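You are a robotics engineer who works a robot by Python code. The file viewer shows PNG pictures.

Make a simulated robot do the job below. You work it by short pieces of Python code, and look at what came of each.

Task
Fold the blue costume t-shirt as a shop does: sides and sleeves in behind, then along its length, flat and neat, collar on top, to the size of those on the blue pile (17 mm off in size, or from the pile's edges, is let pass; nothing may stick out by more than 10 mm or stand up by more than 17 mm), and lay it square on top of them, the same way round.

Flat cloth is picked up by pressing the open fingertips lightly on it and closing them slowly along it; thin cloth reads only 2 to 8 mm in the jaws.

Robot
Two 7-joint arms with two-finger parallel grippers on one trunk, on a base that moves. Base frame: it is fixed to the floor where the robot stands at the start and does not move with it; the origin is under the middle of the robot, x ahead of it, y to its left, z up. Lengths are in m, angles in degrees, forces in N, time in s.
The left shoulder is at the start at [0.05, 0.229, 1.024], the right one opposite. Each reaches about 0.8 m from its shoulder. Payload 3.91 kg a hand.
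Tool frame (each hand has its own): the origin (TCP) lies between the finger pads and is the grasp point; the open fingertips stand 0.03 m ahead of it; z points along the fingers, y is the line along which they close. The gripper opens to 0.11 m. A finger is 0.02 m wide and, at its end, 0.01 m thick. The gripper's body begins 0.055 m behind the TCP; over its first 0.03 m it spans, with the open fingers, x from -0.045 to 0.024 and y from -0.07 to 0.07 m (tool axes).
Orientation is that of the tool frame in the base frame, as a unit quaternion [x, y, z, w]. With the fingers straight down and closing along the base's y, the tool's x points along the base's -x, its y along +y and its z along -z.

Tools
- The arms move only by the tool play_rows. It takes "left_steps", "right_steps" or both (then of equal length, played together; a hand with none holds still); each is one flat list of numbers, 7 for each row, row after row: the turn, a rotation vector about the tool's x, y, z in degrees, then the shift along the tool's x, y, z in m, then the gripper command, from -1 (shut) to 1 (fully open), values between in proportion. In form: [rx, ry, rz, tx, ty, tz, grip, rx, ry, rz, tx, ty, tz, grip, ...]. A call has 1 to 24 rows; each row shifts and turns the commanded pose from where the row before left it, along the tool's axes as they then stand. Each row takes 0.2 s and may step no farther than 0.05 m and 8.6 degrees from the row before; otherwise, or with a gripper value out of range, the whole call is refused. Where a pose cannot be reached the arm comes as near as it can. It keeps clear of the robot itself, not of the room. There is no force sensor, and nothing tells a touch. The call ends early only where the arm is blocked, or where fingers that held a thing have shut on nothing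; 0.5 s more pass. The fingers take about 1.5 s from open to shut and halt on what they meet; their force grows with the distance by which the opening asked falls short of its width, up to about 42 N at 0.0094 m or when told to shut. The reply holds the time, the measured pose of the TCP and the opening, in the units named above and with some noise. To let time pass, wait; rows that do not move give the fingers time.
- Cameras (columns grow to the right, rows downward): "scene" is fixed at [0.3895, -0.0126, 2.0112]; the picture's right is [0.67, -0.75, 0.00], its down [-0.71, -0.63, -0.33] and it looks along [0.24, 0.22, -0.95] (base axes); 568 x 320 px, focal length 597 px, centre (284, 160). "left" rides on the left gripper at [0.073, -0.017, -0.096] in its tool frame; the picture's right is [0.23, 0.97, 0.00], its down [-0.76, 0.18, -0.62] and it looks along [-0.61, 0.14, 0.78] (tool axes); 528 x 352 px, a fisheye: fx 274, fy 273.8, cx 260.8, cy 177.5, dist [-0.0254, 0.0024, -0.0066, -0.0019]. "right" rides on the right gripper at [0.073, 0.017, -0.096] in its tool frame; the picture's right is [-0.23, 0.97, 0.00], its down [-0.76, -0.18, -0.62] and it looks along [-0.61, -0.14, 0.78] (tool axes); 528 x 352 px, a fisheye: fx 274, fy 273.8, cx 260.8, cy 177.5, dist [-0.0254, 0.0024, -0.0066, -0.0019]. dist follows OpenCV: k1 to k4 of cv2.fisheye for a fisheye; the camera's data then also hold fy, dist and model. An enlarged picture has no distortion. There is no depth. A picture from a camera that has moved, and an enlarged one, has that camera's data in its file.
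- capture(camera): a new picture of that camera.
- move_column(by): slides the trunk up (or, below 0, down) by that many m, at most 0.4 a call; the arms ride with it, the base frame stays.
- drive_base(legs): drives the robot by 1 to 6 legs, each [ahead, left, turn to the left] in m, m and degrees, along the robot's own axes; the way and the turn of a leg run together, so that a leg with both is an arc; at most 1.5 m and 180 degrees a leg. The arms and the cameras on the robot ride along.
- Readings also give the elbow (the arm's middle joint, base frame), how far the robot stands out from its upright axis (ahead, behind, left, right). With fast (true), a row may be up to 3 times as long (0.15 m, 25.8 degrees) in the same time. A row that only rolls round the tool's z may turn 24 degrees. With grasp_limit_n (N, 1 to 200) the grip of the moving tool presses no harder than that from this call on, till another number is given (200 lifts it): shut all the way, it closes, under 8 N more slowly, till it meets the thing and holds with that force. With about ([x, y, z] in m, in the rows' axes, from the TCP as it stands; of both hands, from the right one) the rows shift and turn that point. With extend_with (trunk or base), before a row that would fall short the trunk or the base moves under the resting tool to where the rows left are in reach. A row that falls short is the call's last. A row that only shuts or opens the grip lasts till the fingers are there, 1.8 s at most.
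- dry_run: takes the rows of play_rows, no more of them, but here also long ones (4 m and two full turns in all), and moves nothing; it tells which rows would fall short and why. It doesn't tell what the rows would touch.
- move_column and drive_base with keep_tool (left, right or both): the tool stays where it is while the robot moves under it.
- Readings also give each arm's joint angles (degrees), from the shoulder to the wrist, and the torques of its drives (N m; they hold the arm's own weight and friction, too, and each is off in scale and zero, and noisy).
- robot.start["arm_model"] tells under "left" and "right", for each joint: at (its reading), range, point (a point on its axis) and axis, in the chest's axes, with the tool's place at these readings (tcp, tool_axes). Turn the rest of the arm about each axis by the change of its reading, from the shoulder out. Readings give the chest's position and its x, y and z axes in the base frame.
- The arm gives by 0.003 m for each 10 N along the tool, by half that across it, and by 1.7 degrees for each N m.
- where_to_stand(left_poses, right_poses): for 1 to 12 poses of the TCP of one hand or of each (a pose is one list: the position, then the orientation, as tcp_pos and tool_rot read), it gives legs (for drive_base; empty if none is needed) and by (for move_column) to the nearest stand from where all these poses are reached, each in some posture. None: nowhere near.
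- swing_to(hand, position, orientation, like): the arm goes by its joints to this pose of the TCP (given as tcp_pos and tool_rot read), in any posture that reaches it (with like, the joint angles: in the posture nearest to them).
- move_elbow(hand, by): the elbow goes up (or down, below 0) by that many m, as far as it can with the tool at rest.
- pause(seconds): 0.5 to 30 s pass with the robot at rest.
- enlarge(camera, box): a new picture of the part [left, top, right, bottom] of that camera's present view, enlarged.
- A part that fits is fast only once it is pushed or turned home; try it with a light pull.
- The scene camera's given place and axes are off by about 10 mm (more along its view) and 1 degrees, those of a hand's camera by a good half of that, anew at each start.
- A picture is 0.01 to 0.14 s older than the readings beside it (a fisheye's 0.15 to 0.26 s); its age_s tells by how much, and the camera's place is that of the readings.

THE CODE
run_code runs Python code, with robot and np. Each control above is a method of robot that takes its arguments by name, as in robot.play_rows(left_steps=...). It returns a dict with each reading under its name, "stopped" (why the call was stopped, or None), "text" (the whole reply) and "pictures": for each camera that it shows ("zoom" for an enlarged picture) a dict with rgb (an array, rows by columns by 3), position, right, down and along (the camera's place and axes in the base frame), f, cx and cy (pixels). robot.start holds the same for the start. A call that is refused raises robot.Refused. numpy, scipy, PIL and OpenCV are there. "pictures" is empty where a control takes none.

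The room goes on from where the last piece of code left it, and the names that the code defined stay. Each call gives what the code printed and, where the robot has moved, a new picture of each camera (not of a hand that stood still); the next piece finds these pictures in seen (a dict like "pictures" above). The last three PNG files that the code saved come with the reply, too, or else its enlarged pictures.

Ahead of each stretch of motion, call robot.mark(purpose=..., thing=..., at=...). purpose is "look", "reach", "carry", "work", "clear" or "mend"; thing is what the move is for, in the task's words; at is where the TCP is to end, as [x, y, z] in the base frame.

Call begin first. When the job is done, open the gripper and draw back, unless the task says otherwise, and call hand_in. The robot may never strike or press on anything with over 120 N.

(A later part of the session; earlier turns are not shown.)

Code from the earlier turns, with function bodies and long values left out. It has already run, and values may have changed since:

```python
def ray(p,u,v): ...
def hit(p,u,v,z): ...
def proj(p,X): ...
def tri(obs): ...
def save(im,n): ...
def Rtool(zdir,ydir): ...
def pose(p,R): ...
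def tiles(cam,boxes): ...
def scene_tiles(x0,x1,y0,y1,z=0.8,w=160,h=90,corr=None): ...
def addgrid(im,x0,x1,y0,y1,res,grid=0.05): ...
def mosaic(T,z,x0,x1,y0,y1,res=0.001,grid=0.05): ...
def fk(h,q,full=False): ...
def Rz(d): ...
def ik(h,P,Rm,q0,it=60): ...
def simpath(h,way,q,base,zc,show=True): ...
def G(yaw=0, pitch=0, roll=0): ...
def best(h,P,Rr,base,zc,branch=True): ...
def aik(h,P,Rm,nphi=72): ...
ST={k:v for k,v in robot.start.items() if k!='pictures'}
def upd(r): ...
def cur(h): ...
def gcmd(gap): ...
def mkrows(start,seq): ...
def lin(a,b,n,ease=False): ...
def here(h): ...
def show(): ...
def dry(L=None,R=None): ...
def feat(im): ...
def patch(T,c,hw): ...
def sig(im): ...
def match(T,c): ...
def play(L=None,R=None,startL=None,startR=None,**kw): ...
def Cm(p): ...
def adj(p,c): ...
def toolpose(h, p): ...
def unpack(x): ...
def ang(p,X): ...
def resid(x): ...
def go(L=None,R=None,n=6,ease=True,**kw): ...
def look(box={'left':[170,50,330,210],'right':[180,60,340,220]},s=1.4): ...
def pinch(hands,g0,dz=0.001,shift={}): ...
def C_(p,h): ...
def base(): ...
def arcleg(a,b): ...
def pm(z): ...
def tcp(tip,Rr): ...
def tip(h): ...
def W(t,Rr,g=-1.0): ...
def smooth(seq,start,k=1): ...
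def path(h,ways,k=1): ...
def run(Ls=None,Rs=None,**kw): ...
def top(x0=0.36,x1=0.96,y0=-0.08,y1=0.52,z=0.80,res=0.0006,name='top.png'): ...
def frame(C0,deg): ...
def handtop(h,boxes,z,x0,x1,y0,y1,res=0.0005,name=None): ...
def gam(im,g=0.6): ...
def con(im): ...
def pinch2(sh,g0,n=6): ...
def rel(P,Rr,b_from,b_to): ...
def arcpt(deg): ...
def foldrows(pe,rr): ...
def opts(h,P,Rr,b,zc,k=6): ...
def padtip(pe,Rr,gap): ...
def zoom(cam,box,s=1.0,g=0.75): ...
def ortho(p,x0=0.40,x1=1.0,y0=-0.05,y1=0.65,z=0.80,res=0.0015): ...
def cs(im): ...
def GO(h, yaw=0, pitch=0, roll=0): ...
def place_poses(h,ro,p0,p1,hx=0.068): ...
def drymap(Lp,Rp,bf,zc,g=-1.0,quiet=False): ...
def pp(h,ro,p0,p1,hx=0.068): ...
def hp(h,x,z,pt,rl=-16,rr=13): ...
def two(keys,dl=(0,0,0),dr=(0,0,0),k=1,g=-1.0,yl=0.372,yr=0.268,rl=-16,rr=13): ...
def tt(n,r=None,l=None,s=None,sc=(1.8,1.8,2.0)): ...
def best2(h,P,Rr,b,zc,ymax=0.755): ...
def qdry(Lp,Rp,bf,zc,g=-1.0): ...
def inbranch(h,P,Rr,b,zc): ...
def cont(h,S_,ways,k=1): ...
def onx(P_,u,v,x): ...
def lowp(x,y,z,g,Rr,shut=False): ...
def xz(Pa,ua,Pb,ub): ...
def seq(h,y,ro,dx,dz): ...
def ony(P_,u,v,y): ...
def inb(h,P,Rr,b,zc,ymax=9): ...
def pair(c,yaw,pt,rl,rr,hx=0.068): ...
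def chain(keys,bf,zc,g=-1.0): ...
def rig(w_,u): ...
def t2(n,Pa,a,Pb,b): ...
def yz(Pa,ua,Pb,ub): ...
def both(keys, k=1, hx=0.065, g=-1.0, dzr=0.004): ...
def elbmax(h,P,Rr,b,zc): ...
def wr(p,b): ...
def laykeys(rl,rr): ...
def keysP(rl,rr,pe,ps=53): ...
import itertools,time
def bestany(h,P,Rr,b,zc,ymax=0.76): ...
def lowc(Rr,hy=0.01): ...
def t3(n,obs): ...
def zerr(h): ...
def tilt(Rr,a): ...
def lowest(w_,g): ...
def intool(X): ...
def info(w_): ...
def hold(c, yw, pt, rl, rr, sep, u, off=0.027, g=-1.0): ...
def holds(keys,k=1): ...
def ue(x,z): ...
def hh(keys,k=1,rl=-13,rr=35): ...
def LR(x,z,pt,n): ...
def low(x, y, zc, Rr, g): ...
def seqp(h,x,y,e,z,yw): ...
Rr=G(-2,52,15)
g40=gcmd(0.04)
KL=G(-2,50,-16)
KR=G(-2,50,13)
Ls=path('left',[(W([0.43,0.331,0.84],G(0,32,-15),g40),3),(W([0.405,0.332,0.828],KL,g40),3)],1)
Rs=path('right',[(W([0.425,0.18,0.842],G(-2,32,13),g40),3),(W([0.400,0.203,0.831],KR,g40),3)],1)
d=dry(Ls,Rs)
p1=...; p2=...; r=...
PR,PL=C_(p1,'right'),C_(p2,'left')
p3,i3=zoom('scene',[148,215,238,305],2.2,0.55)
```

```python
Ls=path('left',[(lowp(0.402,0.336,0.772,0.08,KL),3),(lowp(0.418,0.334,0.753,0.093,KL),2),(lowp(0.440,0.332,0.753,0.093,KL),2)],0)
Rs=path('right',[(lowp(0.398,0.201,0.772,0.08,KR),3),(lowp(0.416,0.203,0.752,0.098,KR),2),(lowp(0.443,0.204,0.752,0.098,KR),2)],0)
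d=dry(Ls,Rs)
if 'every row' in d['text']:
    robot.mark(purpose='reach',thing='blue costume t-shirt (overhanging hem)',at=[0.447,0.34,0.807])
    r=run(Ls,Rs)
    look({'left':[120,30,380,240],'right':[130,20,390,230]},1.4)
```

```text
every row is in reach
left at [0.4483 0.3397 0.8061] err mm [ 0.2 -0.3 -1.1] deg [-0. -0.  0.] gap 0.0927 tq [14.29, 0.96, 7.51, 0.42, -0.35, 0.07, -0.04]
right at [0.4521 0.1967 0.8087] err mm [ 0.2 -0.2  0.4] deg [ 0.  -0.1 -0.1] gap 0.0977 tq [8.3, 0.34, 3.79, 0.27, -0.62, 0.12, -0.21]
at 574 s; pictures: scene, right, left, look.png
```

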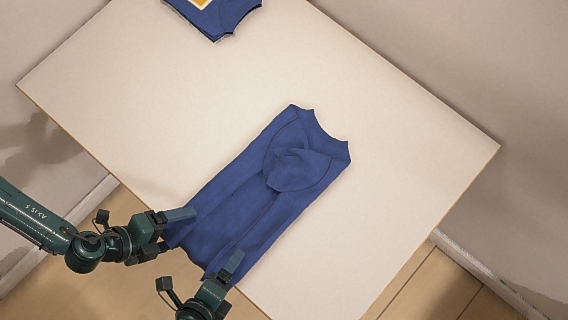

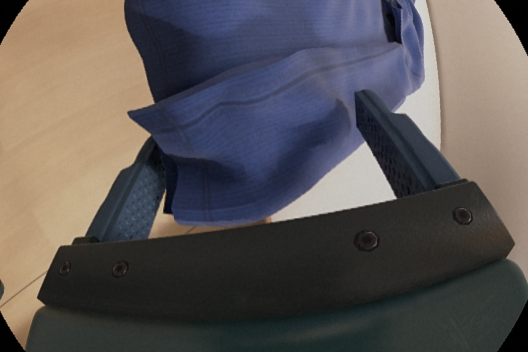

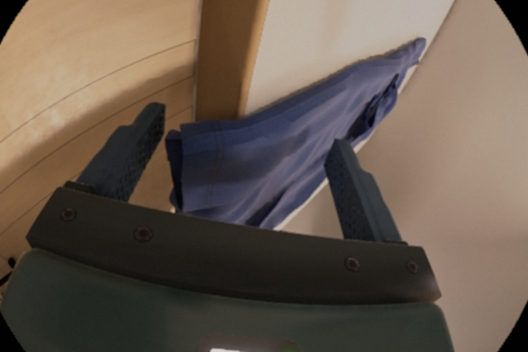

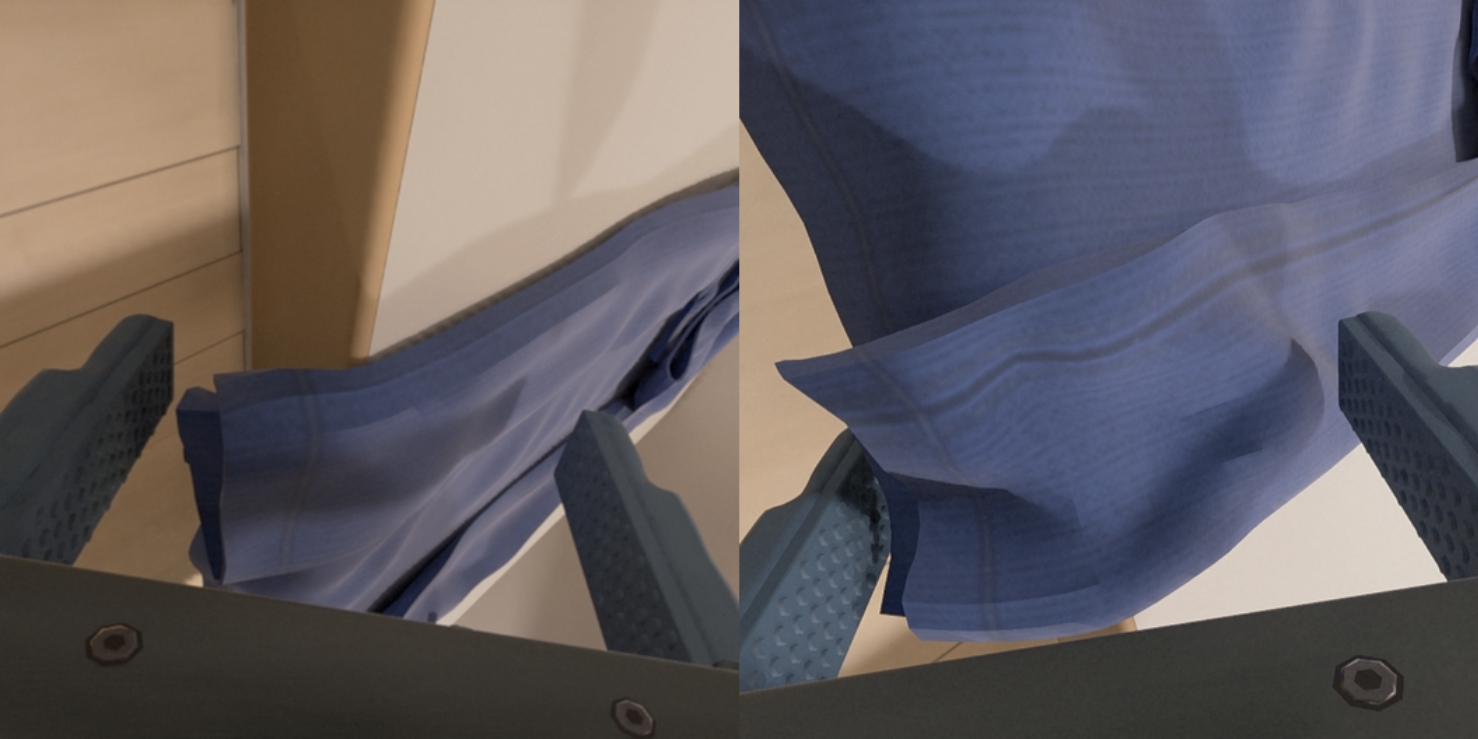

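```python
p1,i1=zoom('right',[110,80,230,230],1.6,0.45);save(i1,'z1.png')
p3,i3=zoom('scene',[148,215,248,305],2.2,0.55);save(i3,'z3.png')
PR=C_(p1,'right')
p,r_=cur('right');g=ST['right_finger_gap']/2
for sx in(-1,1):
    for sz in (0.03,0.02,0.01):
        X=p+r_.apply([0.01*sx,-g,sz]);print(X.round(4),(proj(PR,X)*1.6).round())
```

```text
[0.4448 0.194  0.751 ] [519. 471.]
[0.4373 0.192  0.7573] [495. 524.]
[0.4297 0.19   0.7635] [469. 585.]
[0.4421 0.2136 0.7539] [438. 314.]
[0.4346 0.2116 0.7602] [408. 363.]
[0.427  0.2096 0.7664] [373. 419.]
at 574 s; pictures: z1.png, z3.png
```

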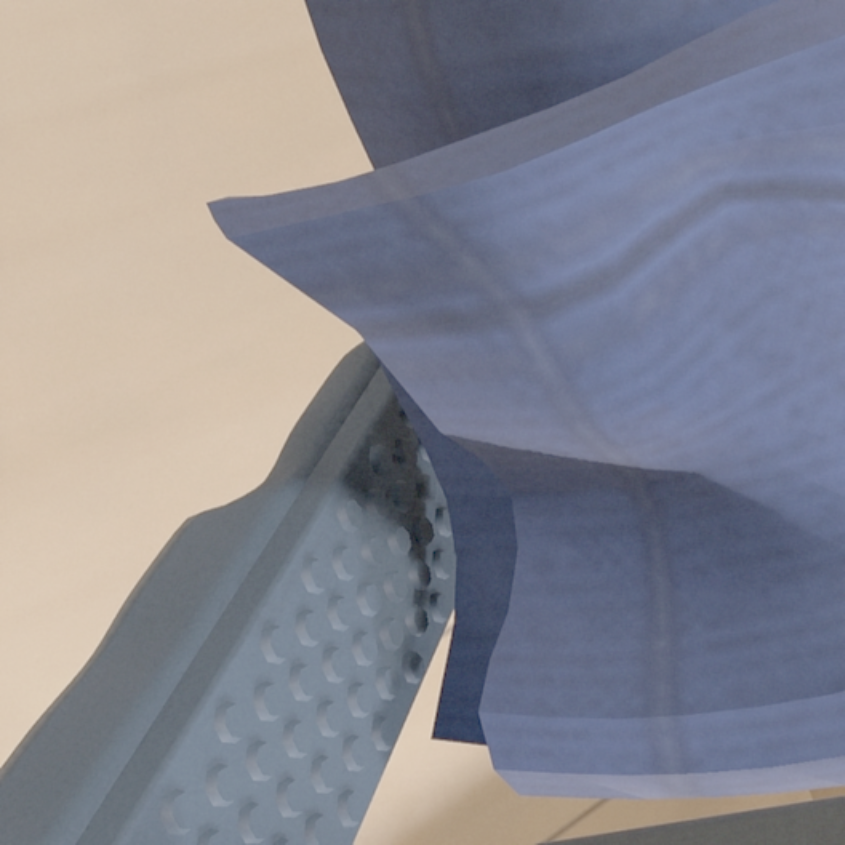

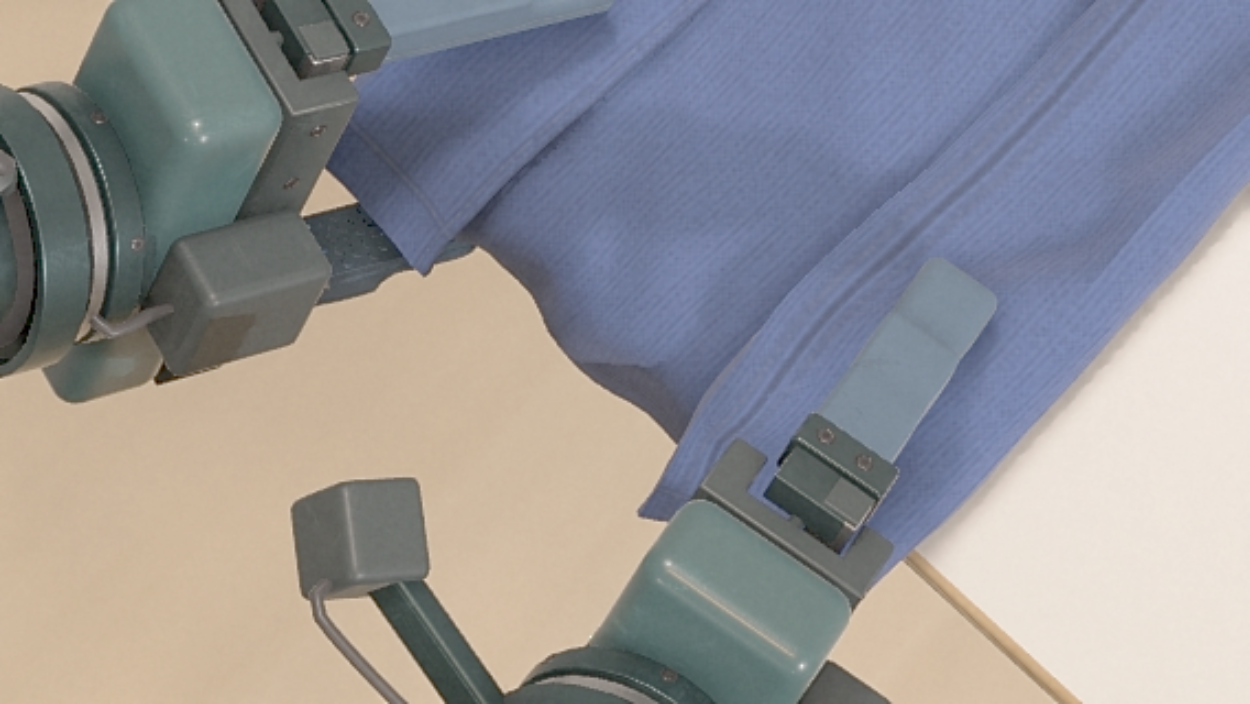

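```python
Ls=path('left',[(lowp(0.440,0.332,0.772,0.07,KL),2),(lowp(0.441,0.332,0.787,0.052,KL),2),(lowp(0.443,0.332,0.797,0.034,KL),2)],0)
Rs=path('right',[(lowp(0.438,0.204,0.772,0.074,KR),2),(lowp(0.439,0.204,0.789,0.055,KR),2),(lowp(0.445,0.204,0.801,0.036,KR),2)],0)
r=run(Ls,Rs)
look({'left':[150,40,350,230],'right':[150,20,360,220]},1.4)
p3,i3=zoom('scene',[148,215,248,305],2.2,0.55);save(i3,'z3.png')
```

```text
left at [0.4324 0.3407 0.828 ] err mm [ 0.3  0.  -0.6] deg [ 0.1 -0.1 -0. ] gap 0.0338 tq [13.45, 0.36, 7.47, 0.52, -0.45, -0.06, 0.01]
right at [0.4352 0.1973 0.8338] err mm [ 1.3 -0.3  0.2] deg [ 0.1 -0.1 -0.1] gap 0.0361 tq [8.14, 0.17, 3.89, -0.78, -0.75, 0.02, -0.19]
at 575 s; pictures: scene, right, left, look.png, z3.png
```

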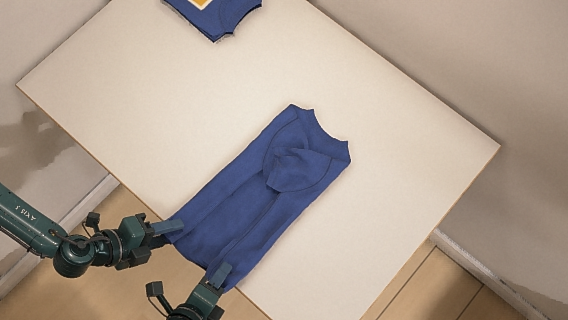

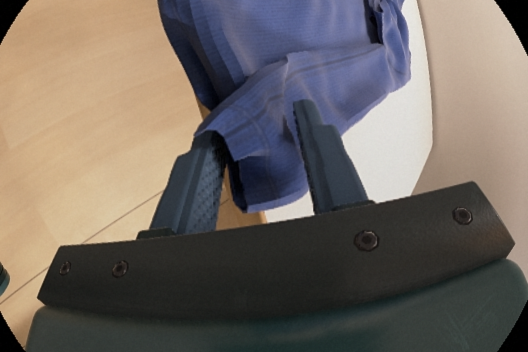

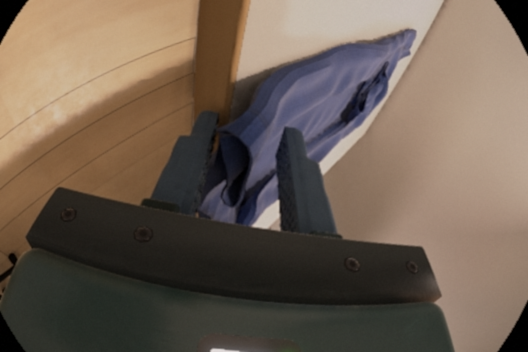

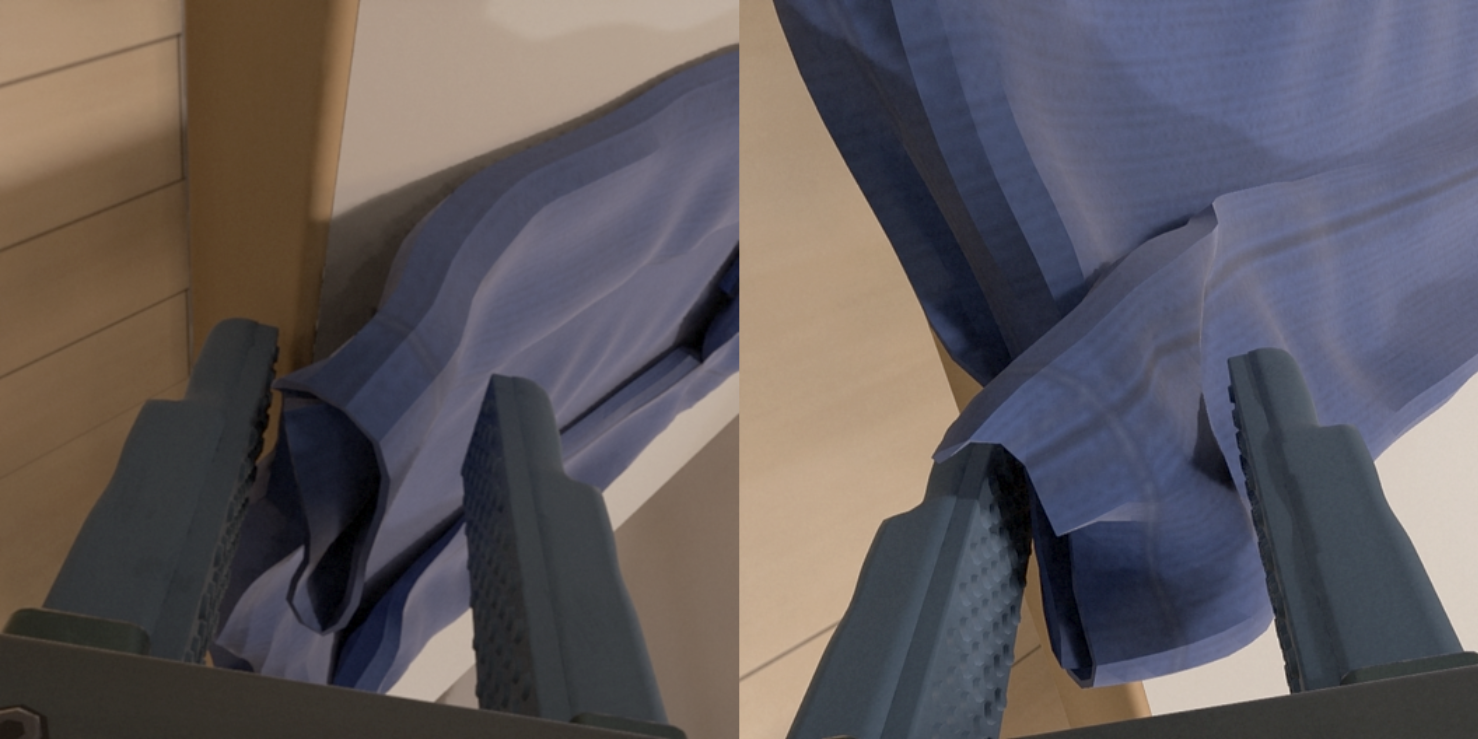

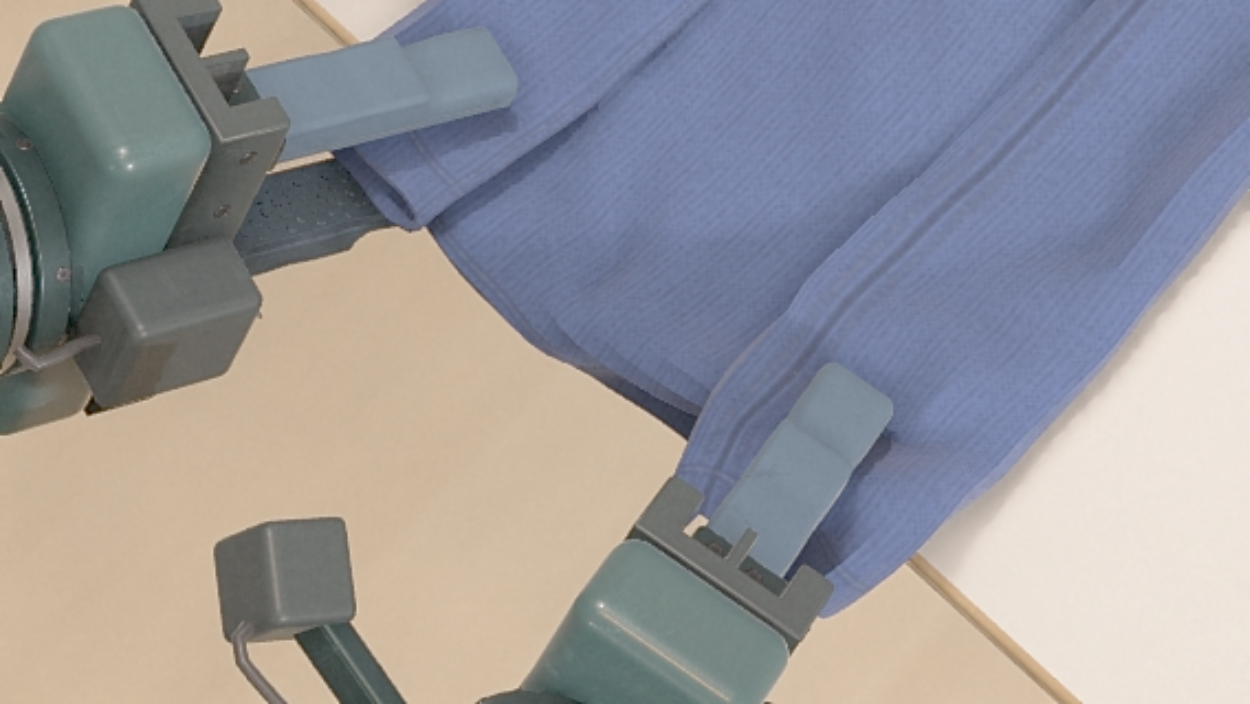

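```python
p1,i1=zoom('right',[175,70,275,200],1.7,0.4);save(i1,'z1.png')
p2,i2=zoom('left',[180,100,280,230],1.7,0.4);save(i2,'z2.png')
PR,PL=C_(p1,'right'),C_(p2,'left')
for h,P_ in (('right',PR),('left',PL)):
  p,r_=cur(h);g=ST[h+'_finger_gap']/2
  for sx in(-1,1):
    for sz in (0.03,0.02,0.01,0):
        X=p+r_.apply([0.01*sx,-g,sz]);print(h,X.round(4),(proj(P_,X)*1.7).round())
```

```text
right [0.4476 0.1939 0.7997] [510. 565.]
right [0.4401 0.1919 0.806 ] [499. 635.]
right [0.4325 0.1899 0.8123] [486. 713.]
right [0.425  0.1879 0.8185] [471. 801.]
right [0.4449 0.2135 0.8027] [433. 345.]
right [0.4373 0.2115 0.8089] [416. 407.]
right [0.4298 0.2095 0.8152] [396. 478.]
right [0.4223 0.2075 0.8214] [373. 559.]
left [0.4409 0.3225 0.7983] [368. 318.]
left [0.4337 0.3256 0.8045] [352. 383.]
left [0.4264 0.3286 0.8106] [333. 457.]
left [0.4191 0.3316 0.8168] [312. 539.]
left [0.4458 0.3416 0.7948] [401. 102.]
left [0.4386 0.3446 0.8009] [385. 161.]
left [0.4313 0.3476 0.8071] [366. 228.]
left [0.424  0.3506 0.8133] [346. 303.]
at 575 s; pictures: z1.png, z2.png
```

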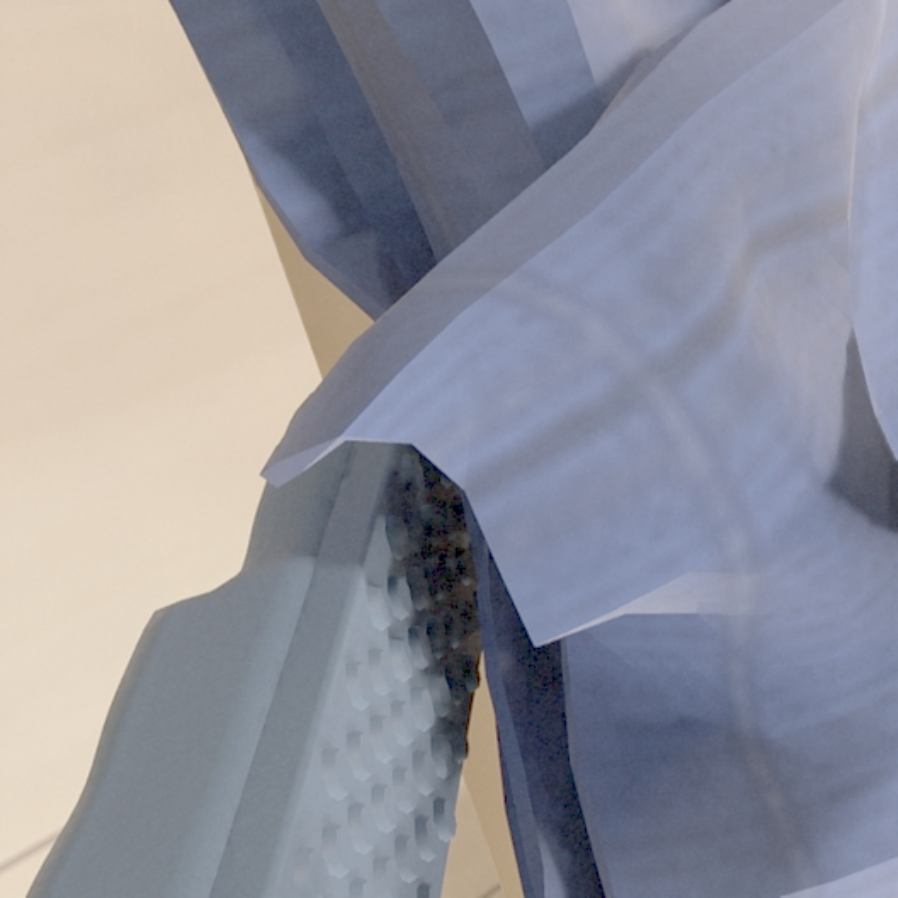

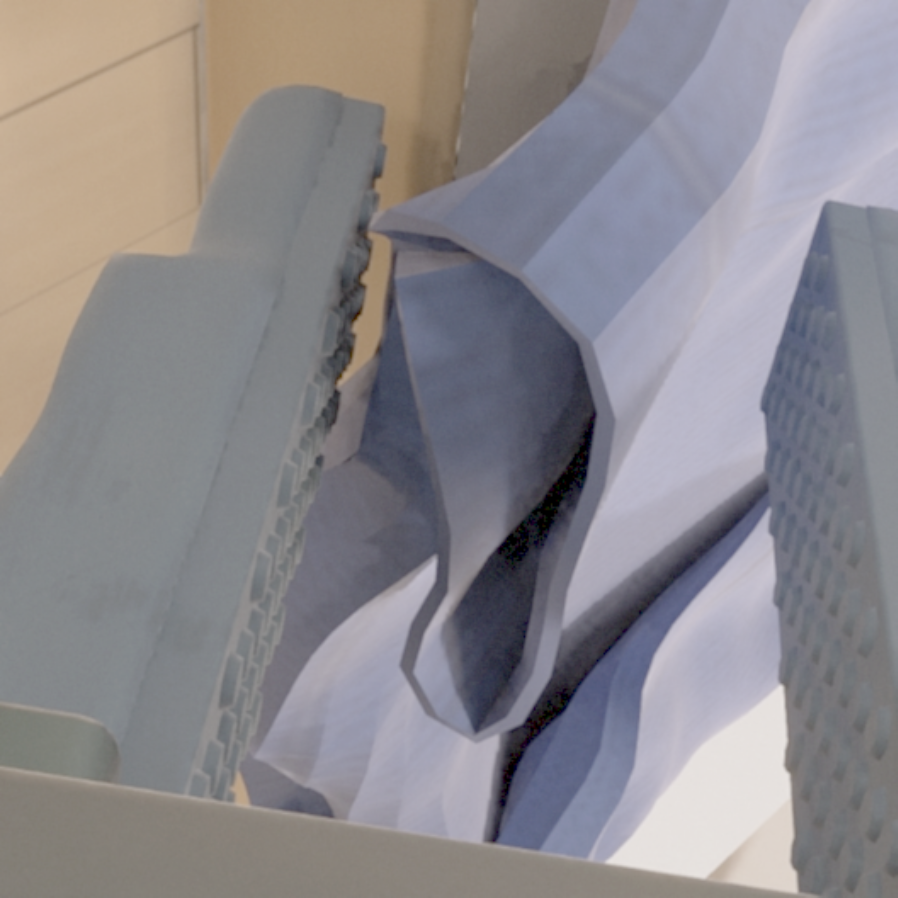

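```python
Ls=path('left',[(lowp(0.429,0.332,0.803,0.034,KL),4)],0)
Rs=path('right',[(lowp(0.426,0.204,0.808,0.036,KR),4)],0)
robot.mark(purpose='mend',thing='blue costume t-shirt (straighten the hem on the lower fingers)',at=[0.418,0.341,0.834])
r=run(Ls,Rs)
p1,i1=zoom('right',[165,50,305,210],1.7,0.45);save(i1,'z1.png')
p2,i2=zoom('left',[170,80,300,230],1.7,0.45);save(i2,'z2.png')
p3,i3=zoom('scene',[148,215,248,305],2.2,0.55);save(i3,'z3.png')
```

```text
left at [0.4181 0.3405 0.8345] err mm [-0.  -0.2 -0.1] deg [ 0.1 -0.1 -0.1] gap 0.0338 tq [13.49, 0.3, 7.07, 0.24, -0.42, 0.03, -0.03]
right at [0.4156 0.1974 0.8407] err mm [ 0.7 -0.2  0.1] deg [ 0.2 -0.2 -0.1] gap 0.0361 tq [7.32, -0.8, 3.55, -0.34, -0.72, 0.03, -0.2]
at 576 s; pictures: scene, right, left, z1.png, z2.png, z3.png
```

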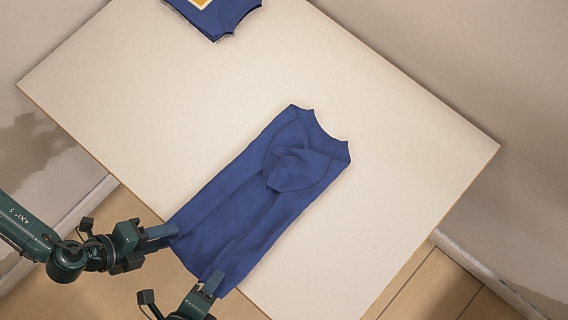

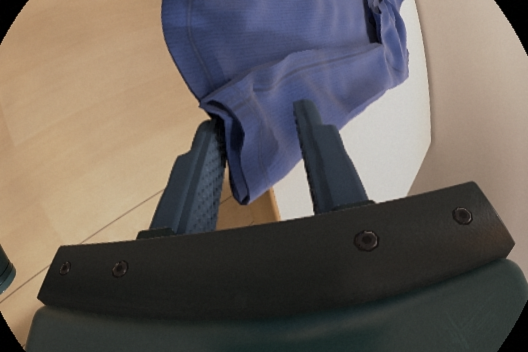

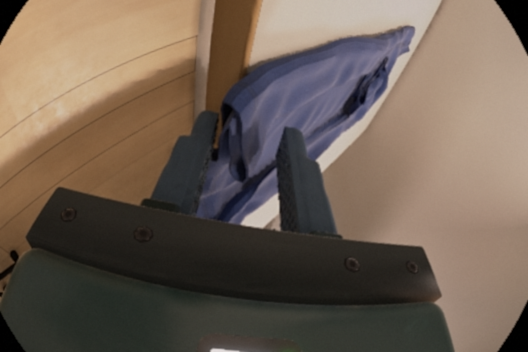

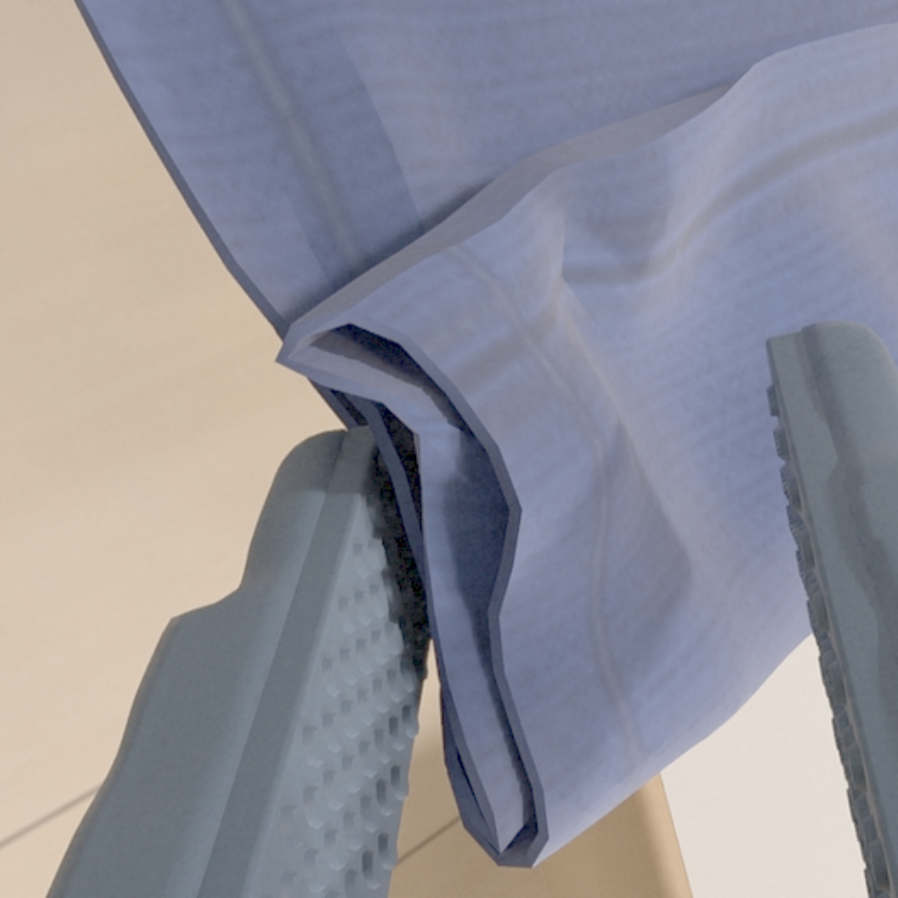

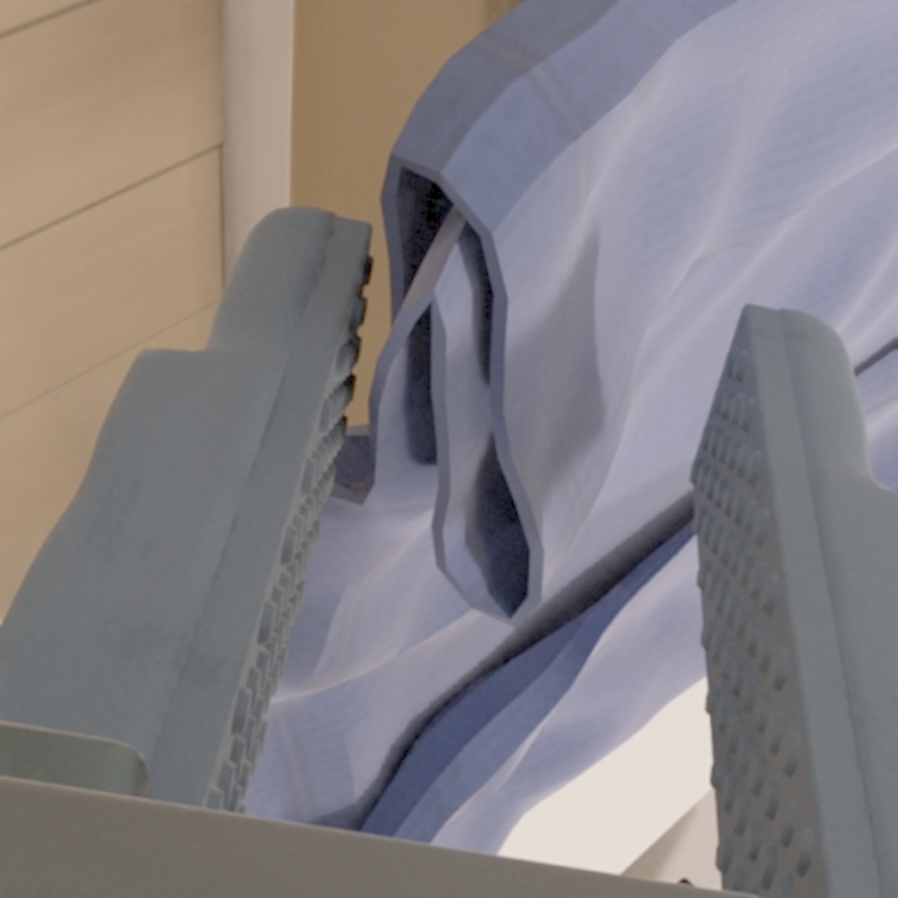

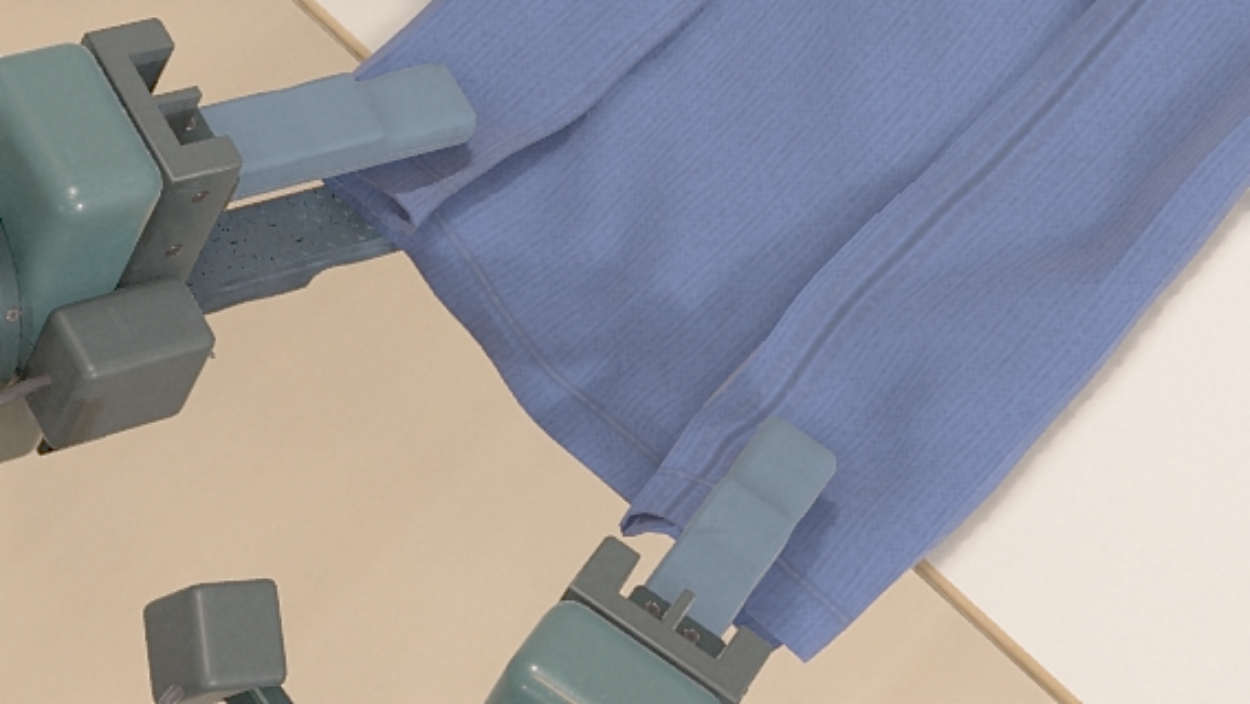

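```python
Ls=path('left',[(lowp(0.431,0.333,0.815,0.034,KL),2),(lowp(0.443,0.330,0.805,0.034,KL),2)],0)
Rs=path('right',[(lowp(0.428,0.203,0.822,0.036,KR),2),(lowp(0.443,0.206,0.809,0.036,KR),2)],0)
robot.mark(purpose='reach',thing='blue costume t-shirt (overhanging hem)',at=[0.432,0.339,0.837])
r=run(Ls,Rs)
p1,i1=zoom('right',[165,50,305,210],1.7,0.45);save(i1,'z1.png')
p2,i2=zoom('left',[170,80,300,230],1.7,0.45);save(i2,'z2.png')
p3,i3=zoom('scene',[148,215,248,305],2.2,0.55);save(i3,'z3.png')
```

```text
left at [0.4324 0.3392 0.8361] err mm [ 0.3  0.5 -0.5] deg [ 0.1 -0.1 -0. ] gap 0.0338 tq [13.64, 0.64, 7.19, 0.41, -0.44, 0.1, -0.03]
right at [0.4324 0.1991 0.8415] err mm [ 0.5 -0.5 -0.1] deg [ 0. -0. -0.] gap 0.0361 tq [7.58, 0.25, 3.35, 0.46, -0.85, 0.01, -0.26]
at 578 s; pictures: scene, right, left, z1.png, z2.png, z3.png
```

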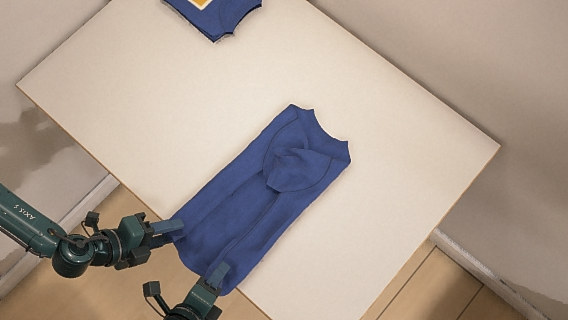

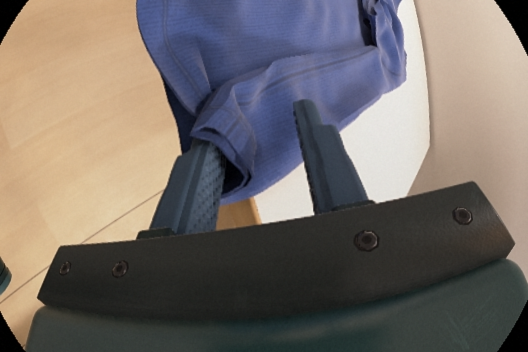

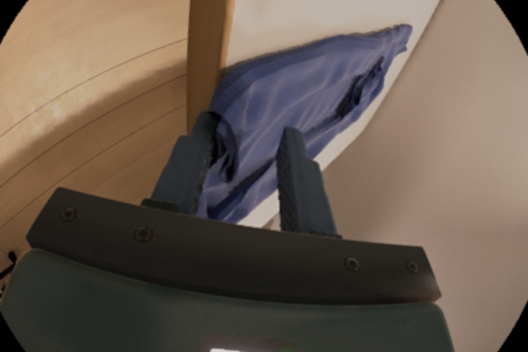

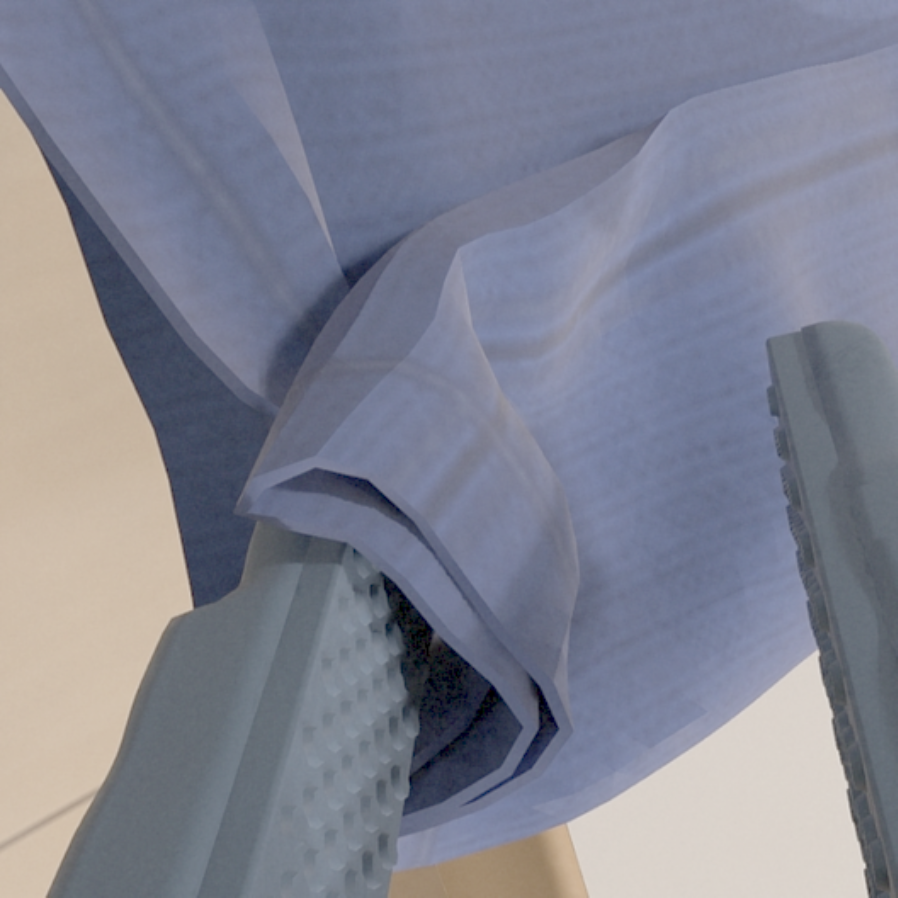

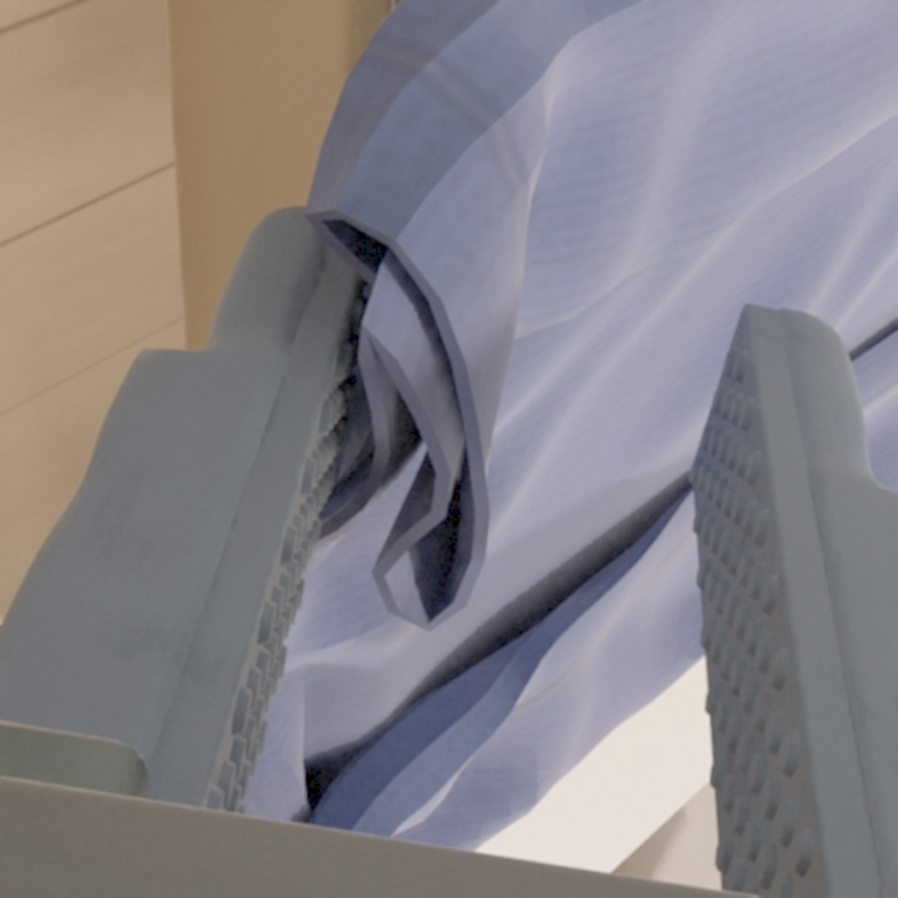

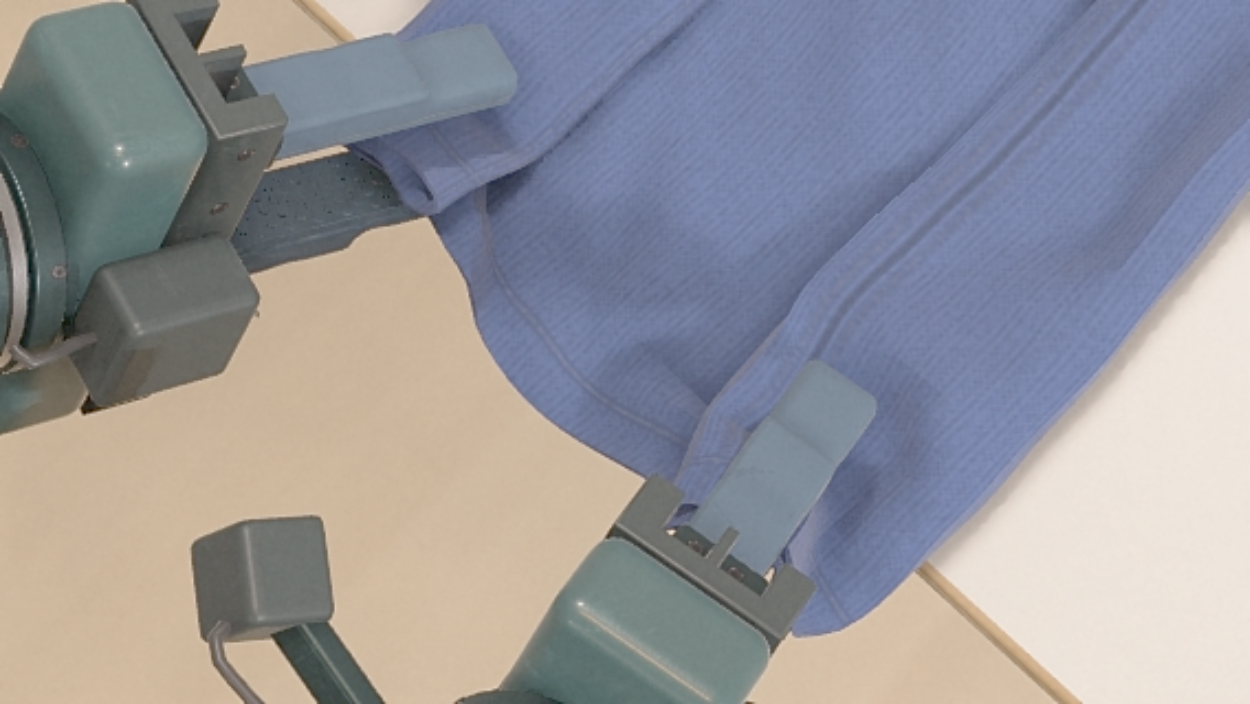

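```python
Ls=path('left',[(lowp(0.427,0.332,0.806,0.036,KL),2),(lowp(0.427,0.332,0.792,0.05,KL),1),(lowp(0.430,0.332,0.775,0.068,KL),2),(lowp(0.430,0.332,0.750,0.095,KL),3)],0)
Rs=path('right',[(lowp(0.420,0.204,0.814,0.038,KR),2),(lowp(0.398,0.202,0.806,0.05,KR),1),(lowp(0.390,0.202,0.775,0.072,KR),2),(lowp(0.410,0.204,0.745,0.104,KR),3)],0)
d=dry(Ls,Rs)
if 'every row' in d['text']:
    robot.mark(purpose='mend',thing='blue costume t-shirt (take the hem anew, deeper)',at=[0.44,0.34,0.806])
    r=run(Ls,Rs)
    p1,i1=zoom('right',[110,40,310,240],1.7,0.45);save(i1,'z1.png')
    p2,i2=zoom('left',[110,40,310,240],1.7,0.45);save(i2,'z2.png')
    p3,i3=zoom('scene',[148,215,248,305],2.2,0.55);save(i3,'z3.png')
```

```text
every row is in reach
left at [0.4387 0.3403 0.8043] err mm [-0.   0.3 -0.6] deg [ 0.1 -0.2  0. ] gap 0.0954 tq [13.82, 0.14, 7.33, 0.39, -0.38, 0.08, -0.04]
right at [0.4217 0.1962 0.8037] err mm [ 0.9 -0.7  0.1] deg [ 0.2 -0.1 -0.1] gap 0.1034 tq [7.3, -0.01, 3.48, -0.51, -0.75, 0.06, -0.09]
at 580 s; pictures: scene, right, left, z1.png, z2.png, z3.png
```

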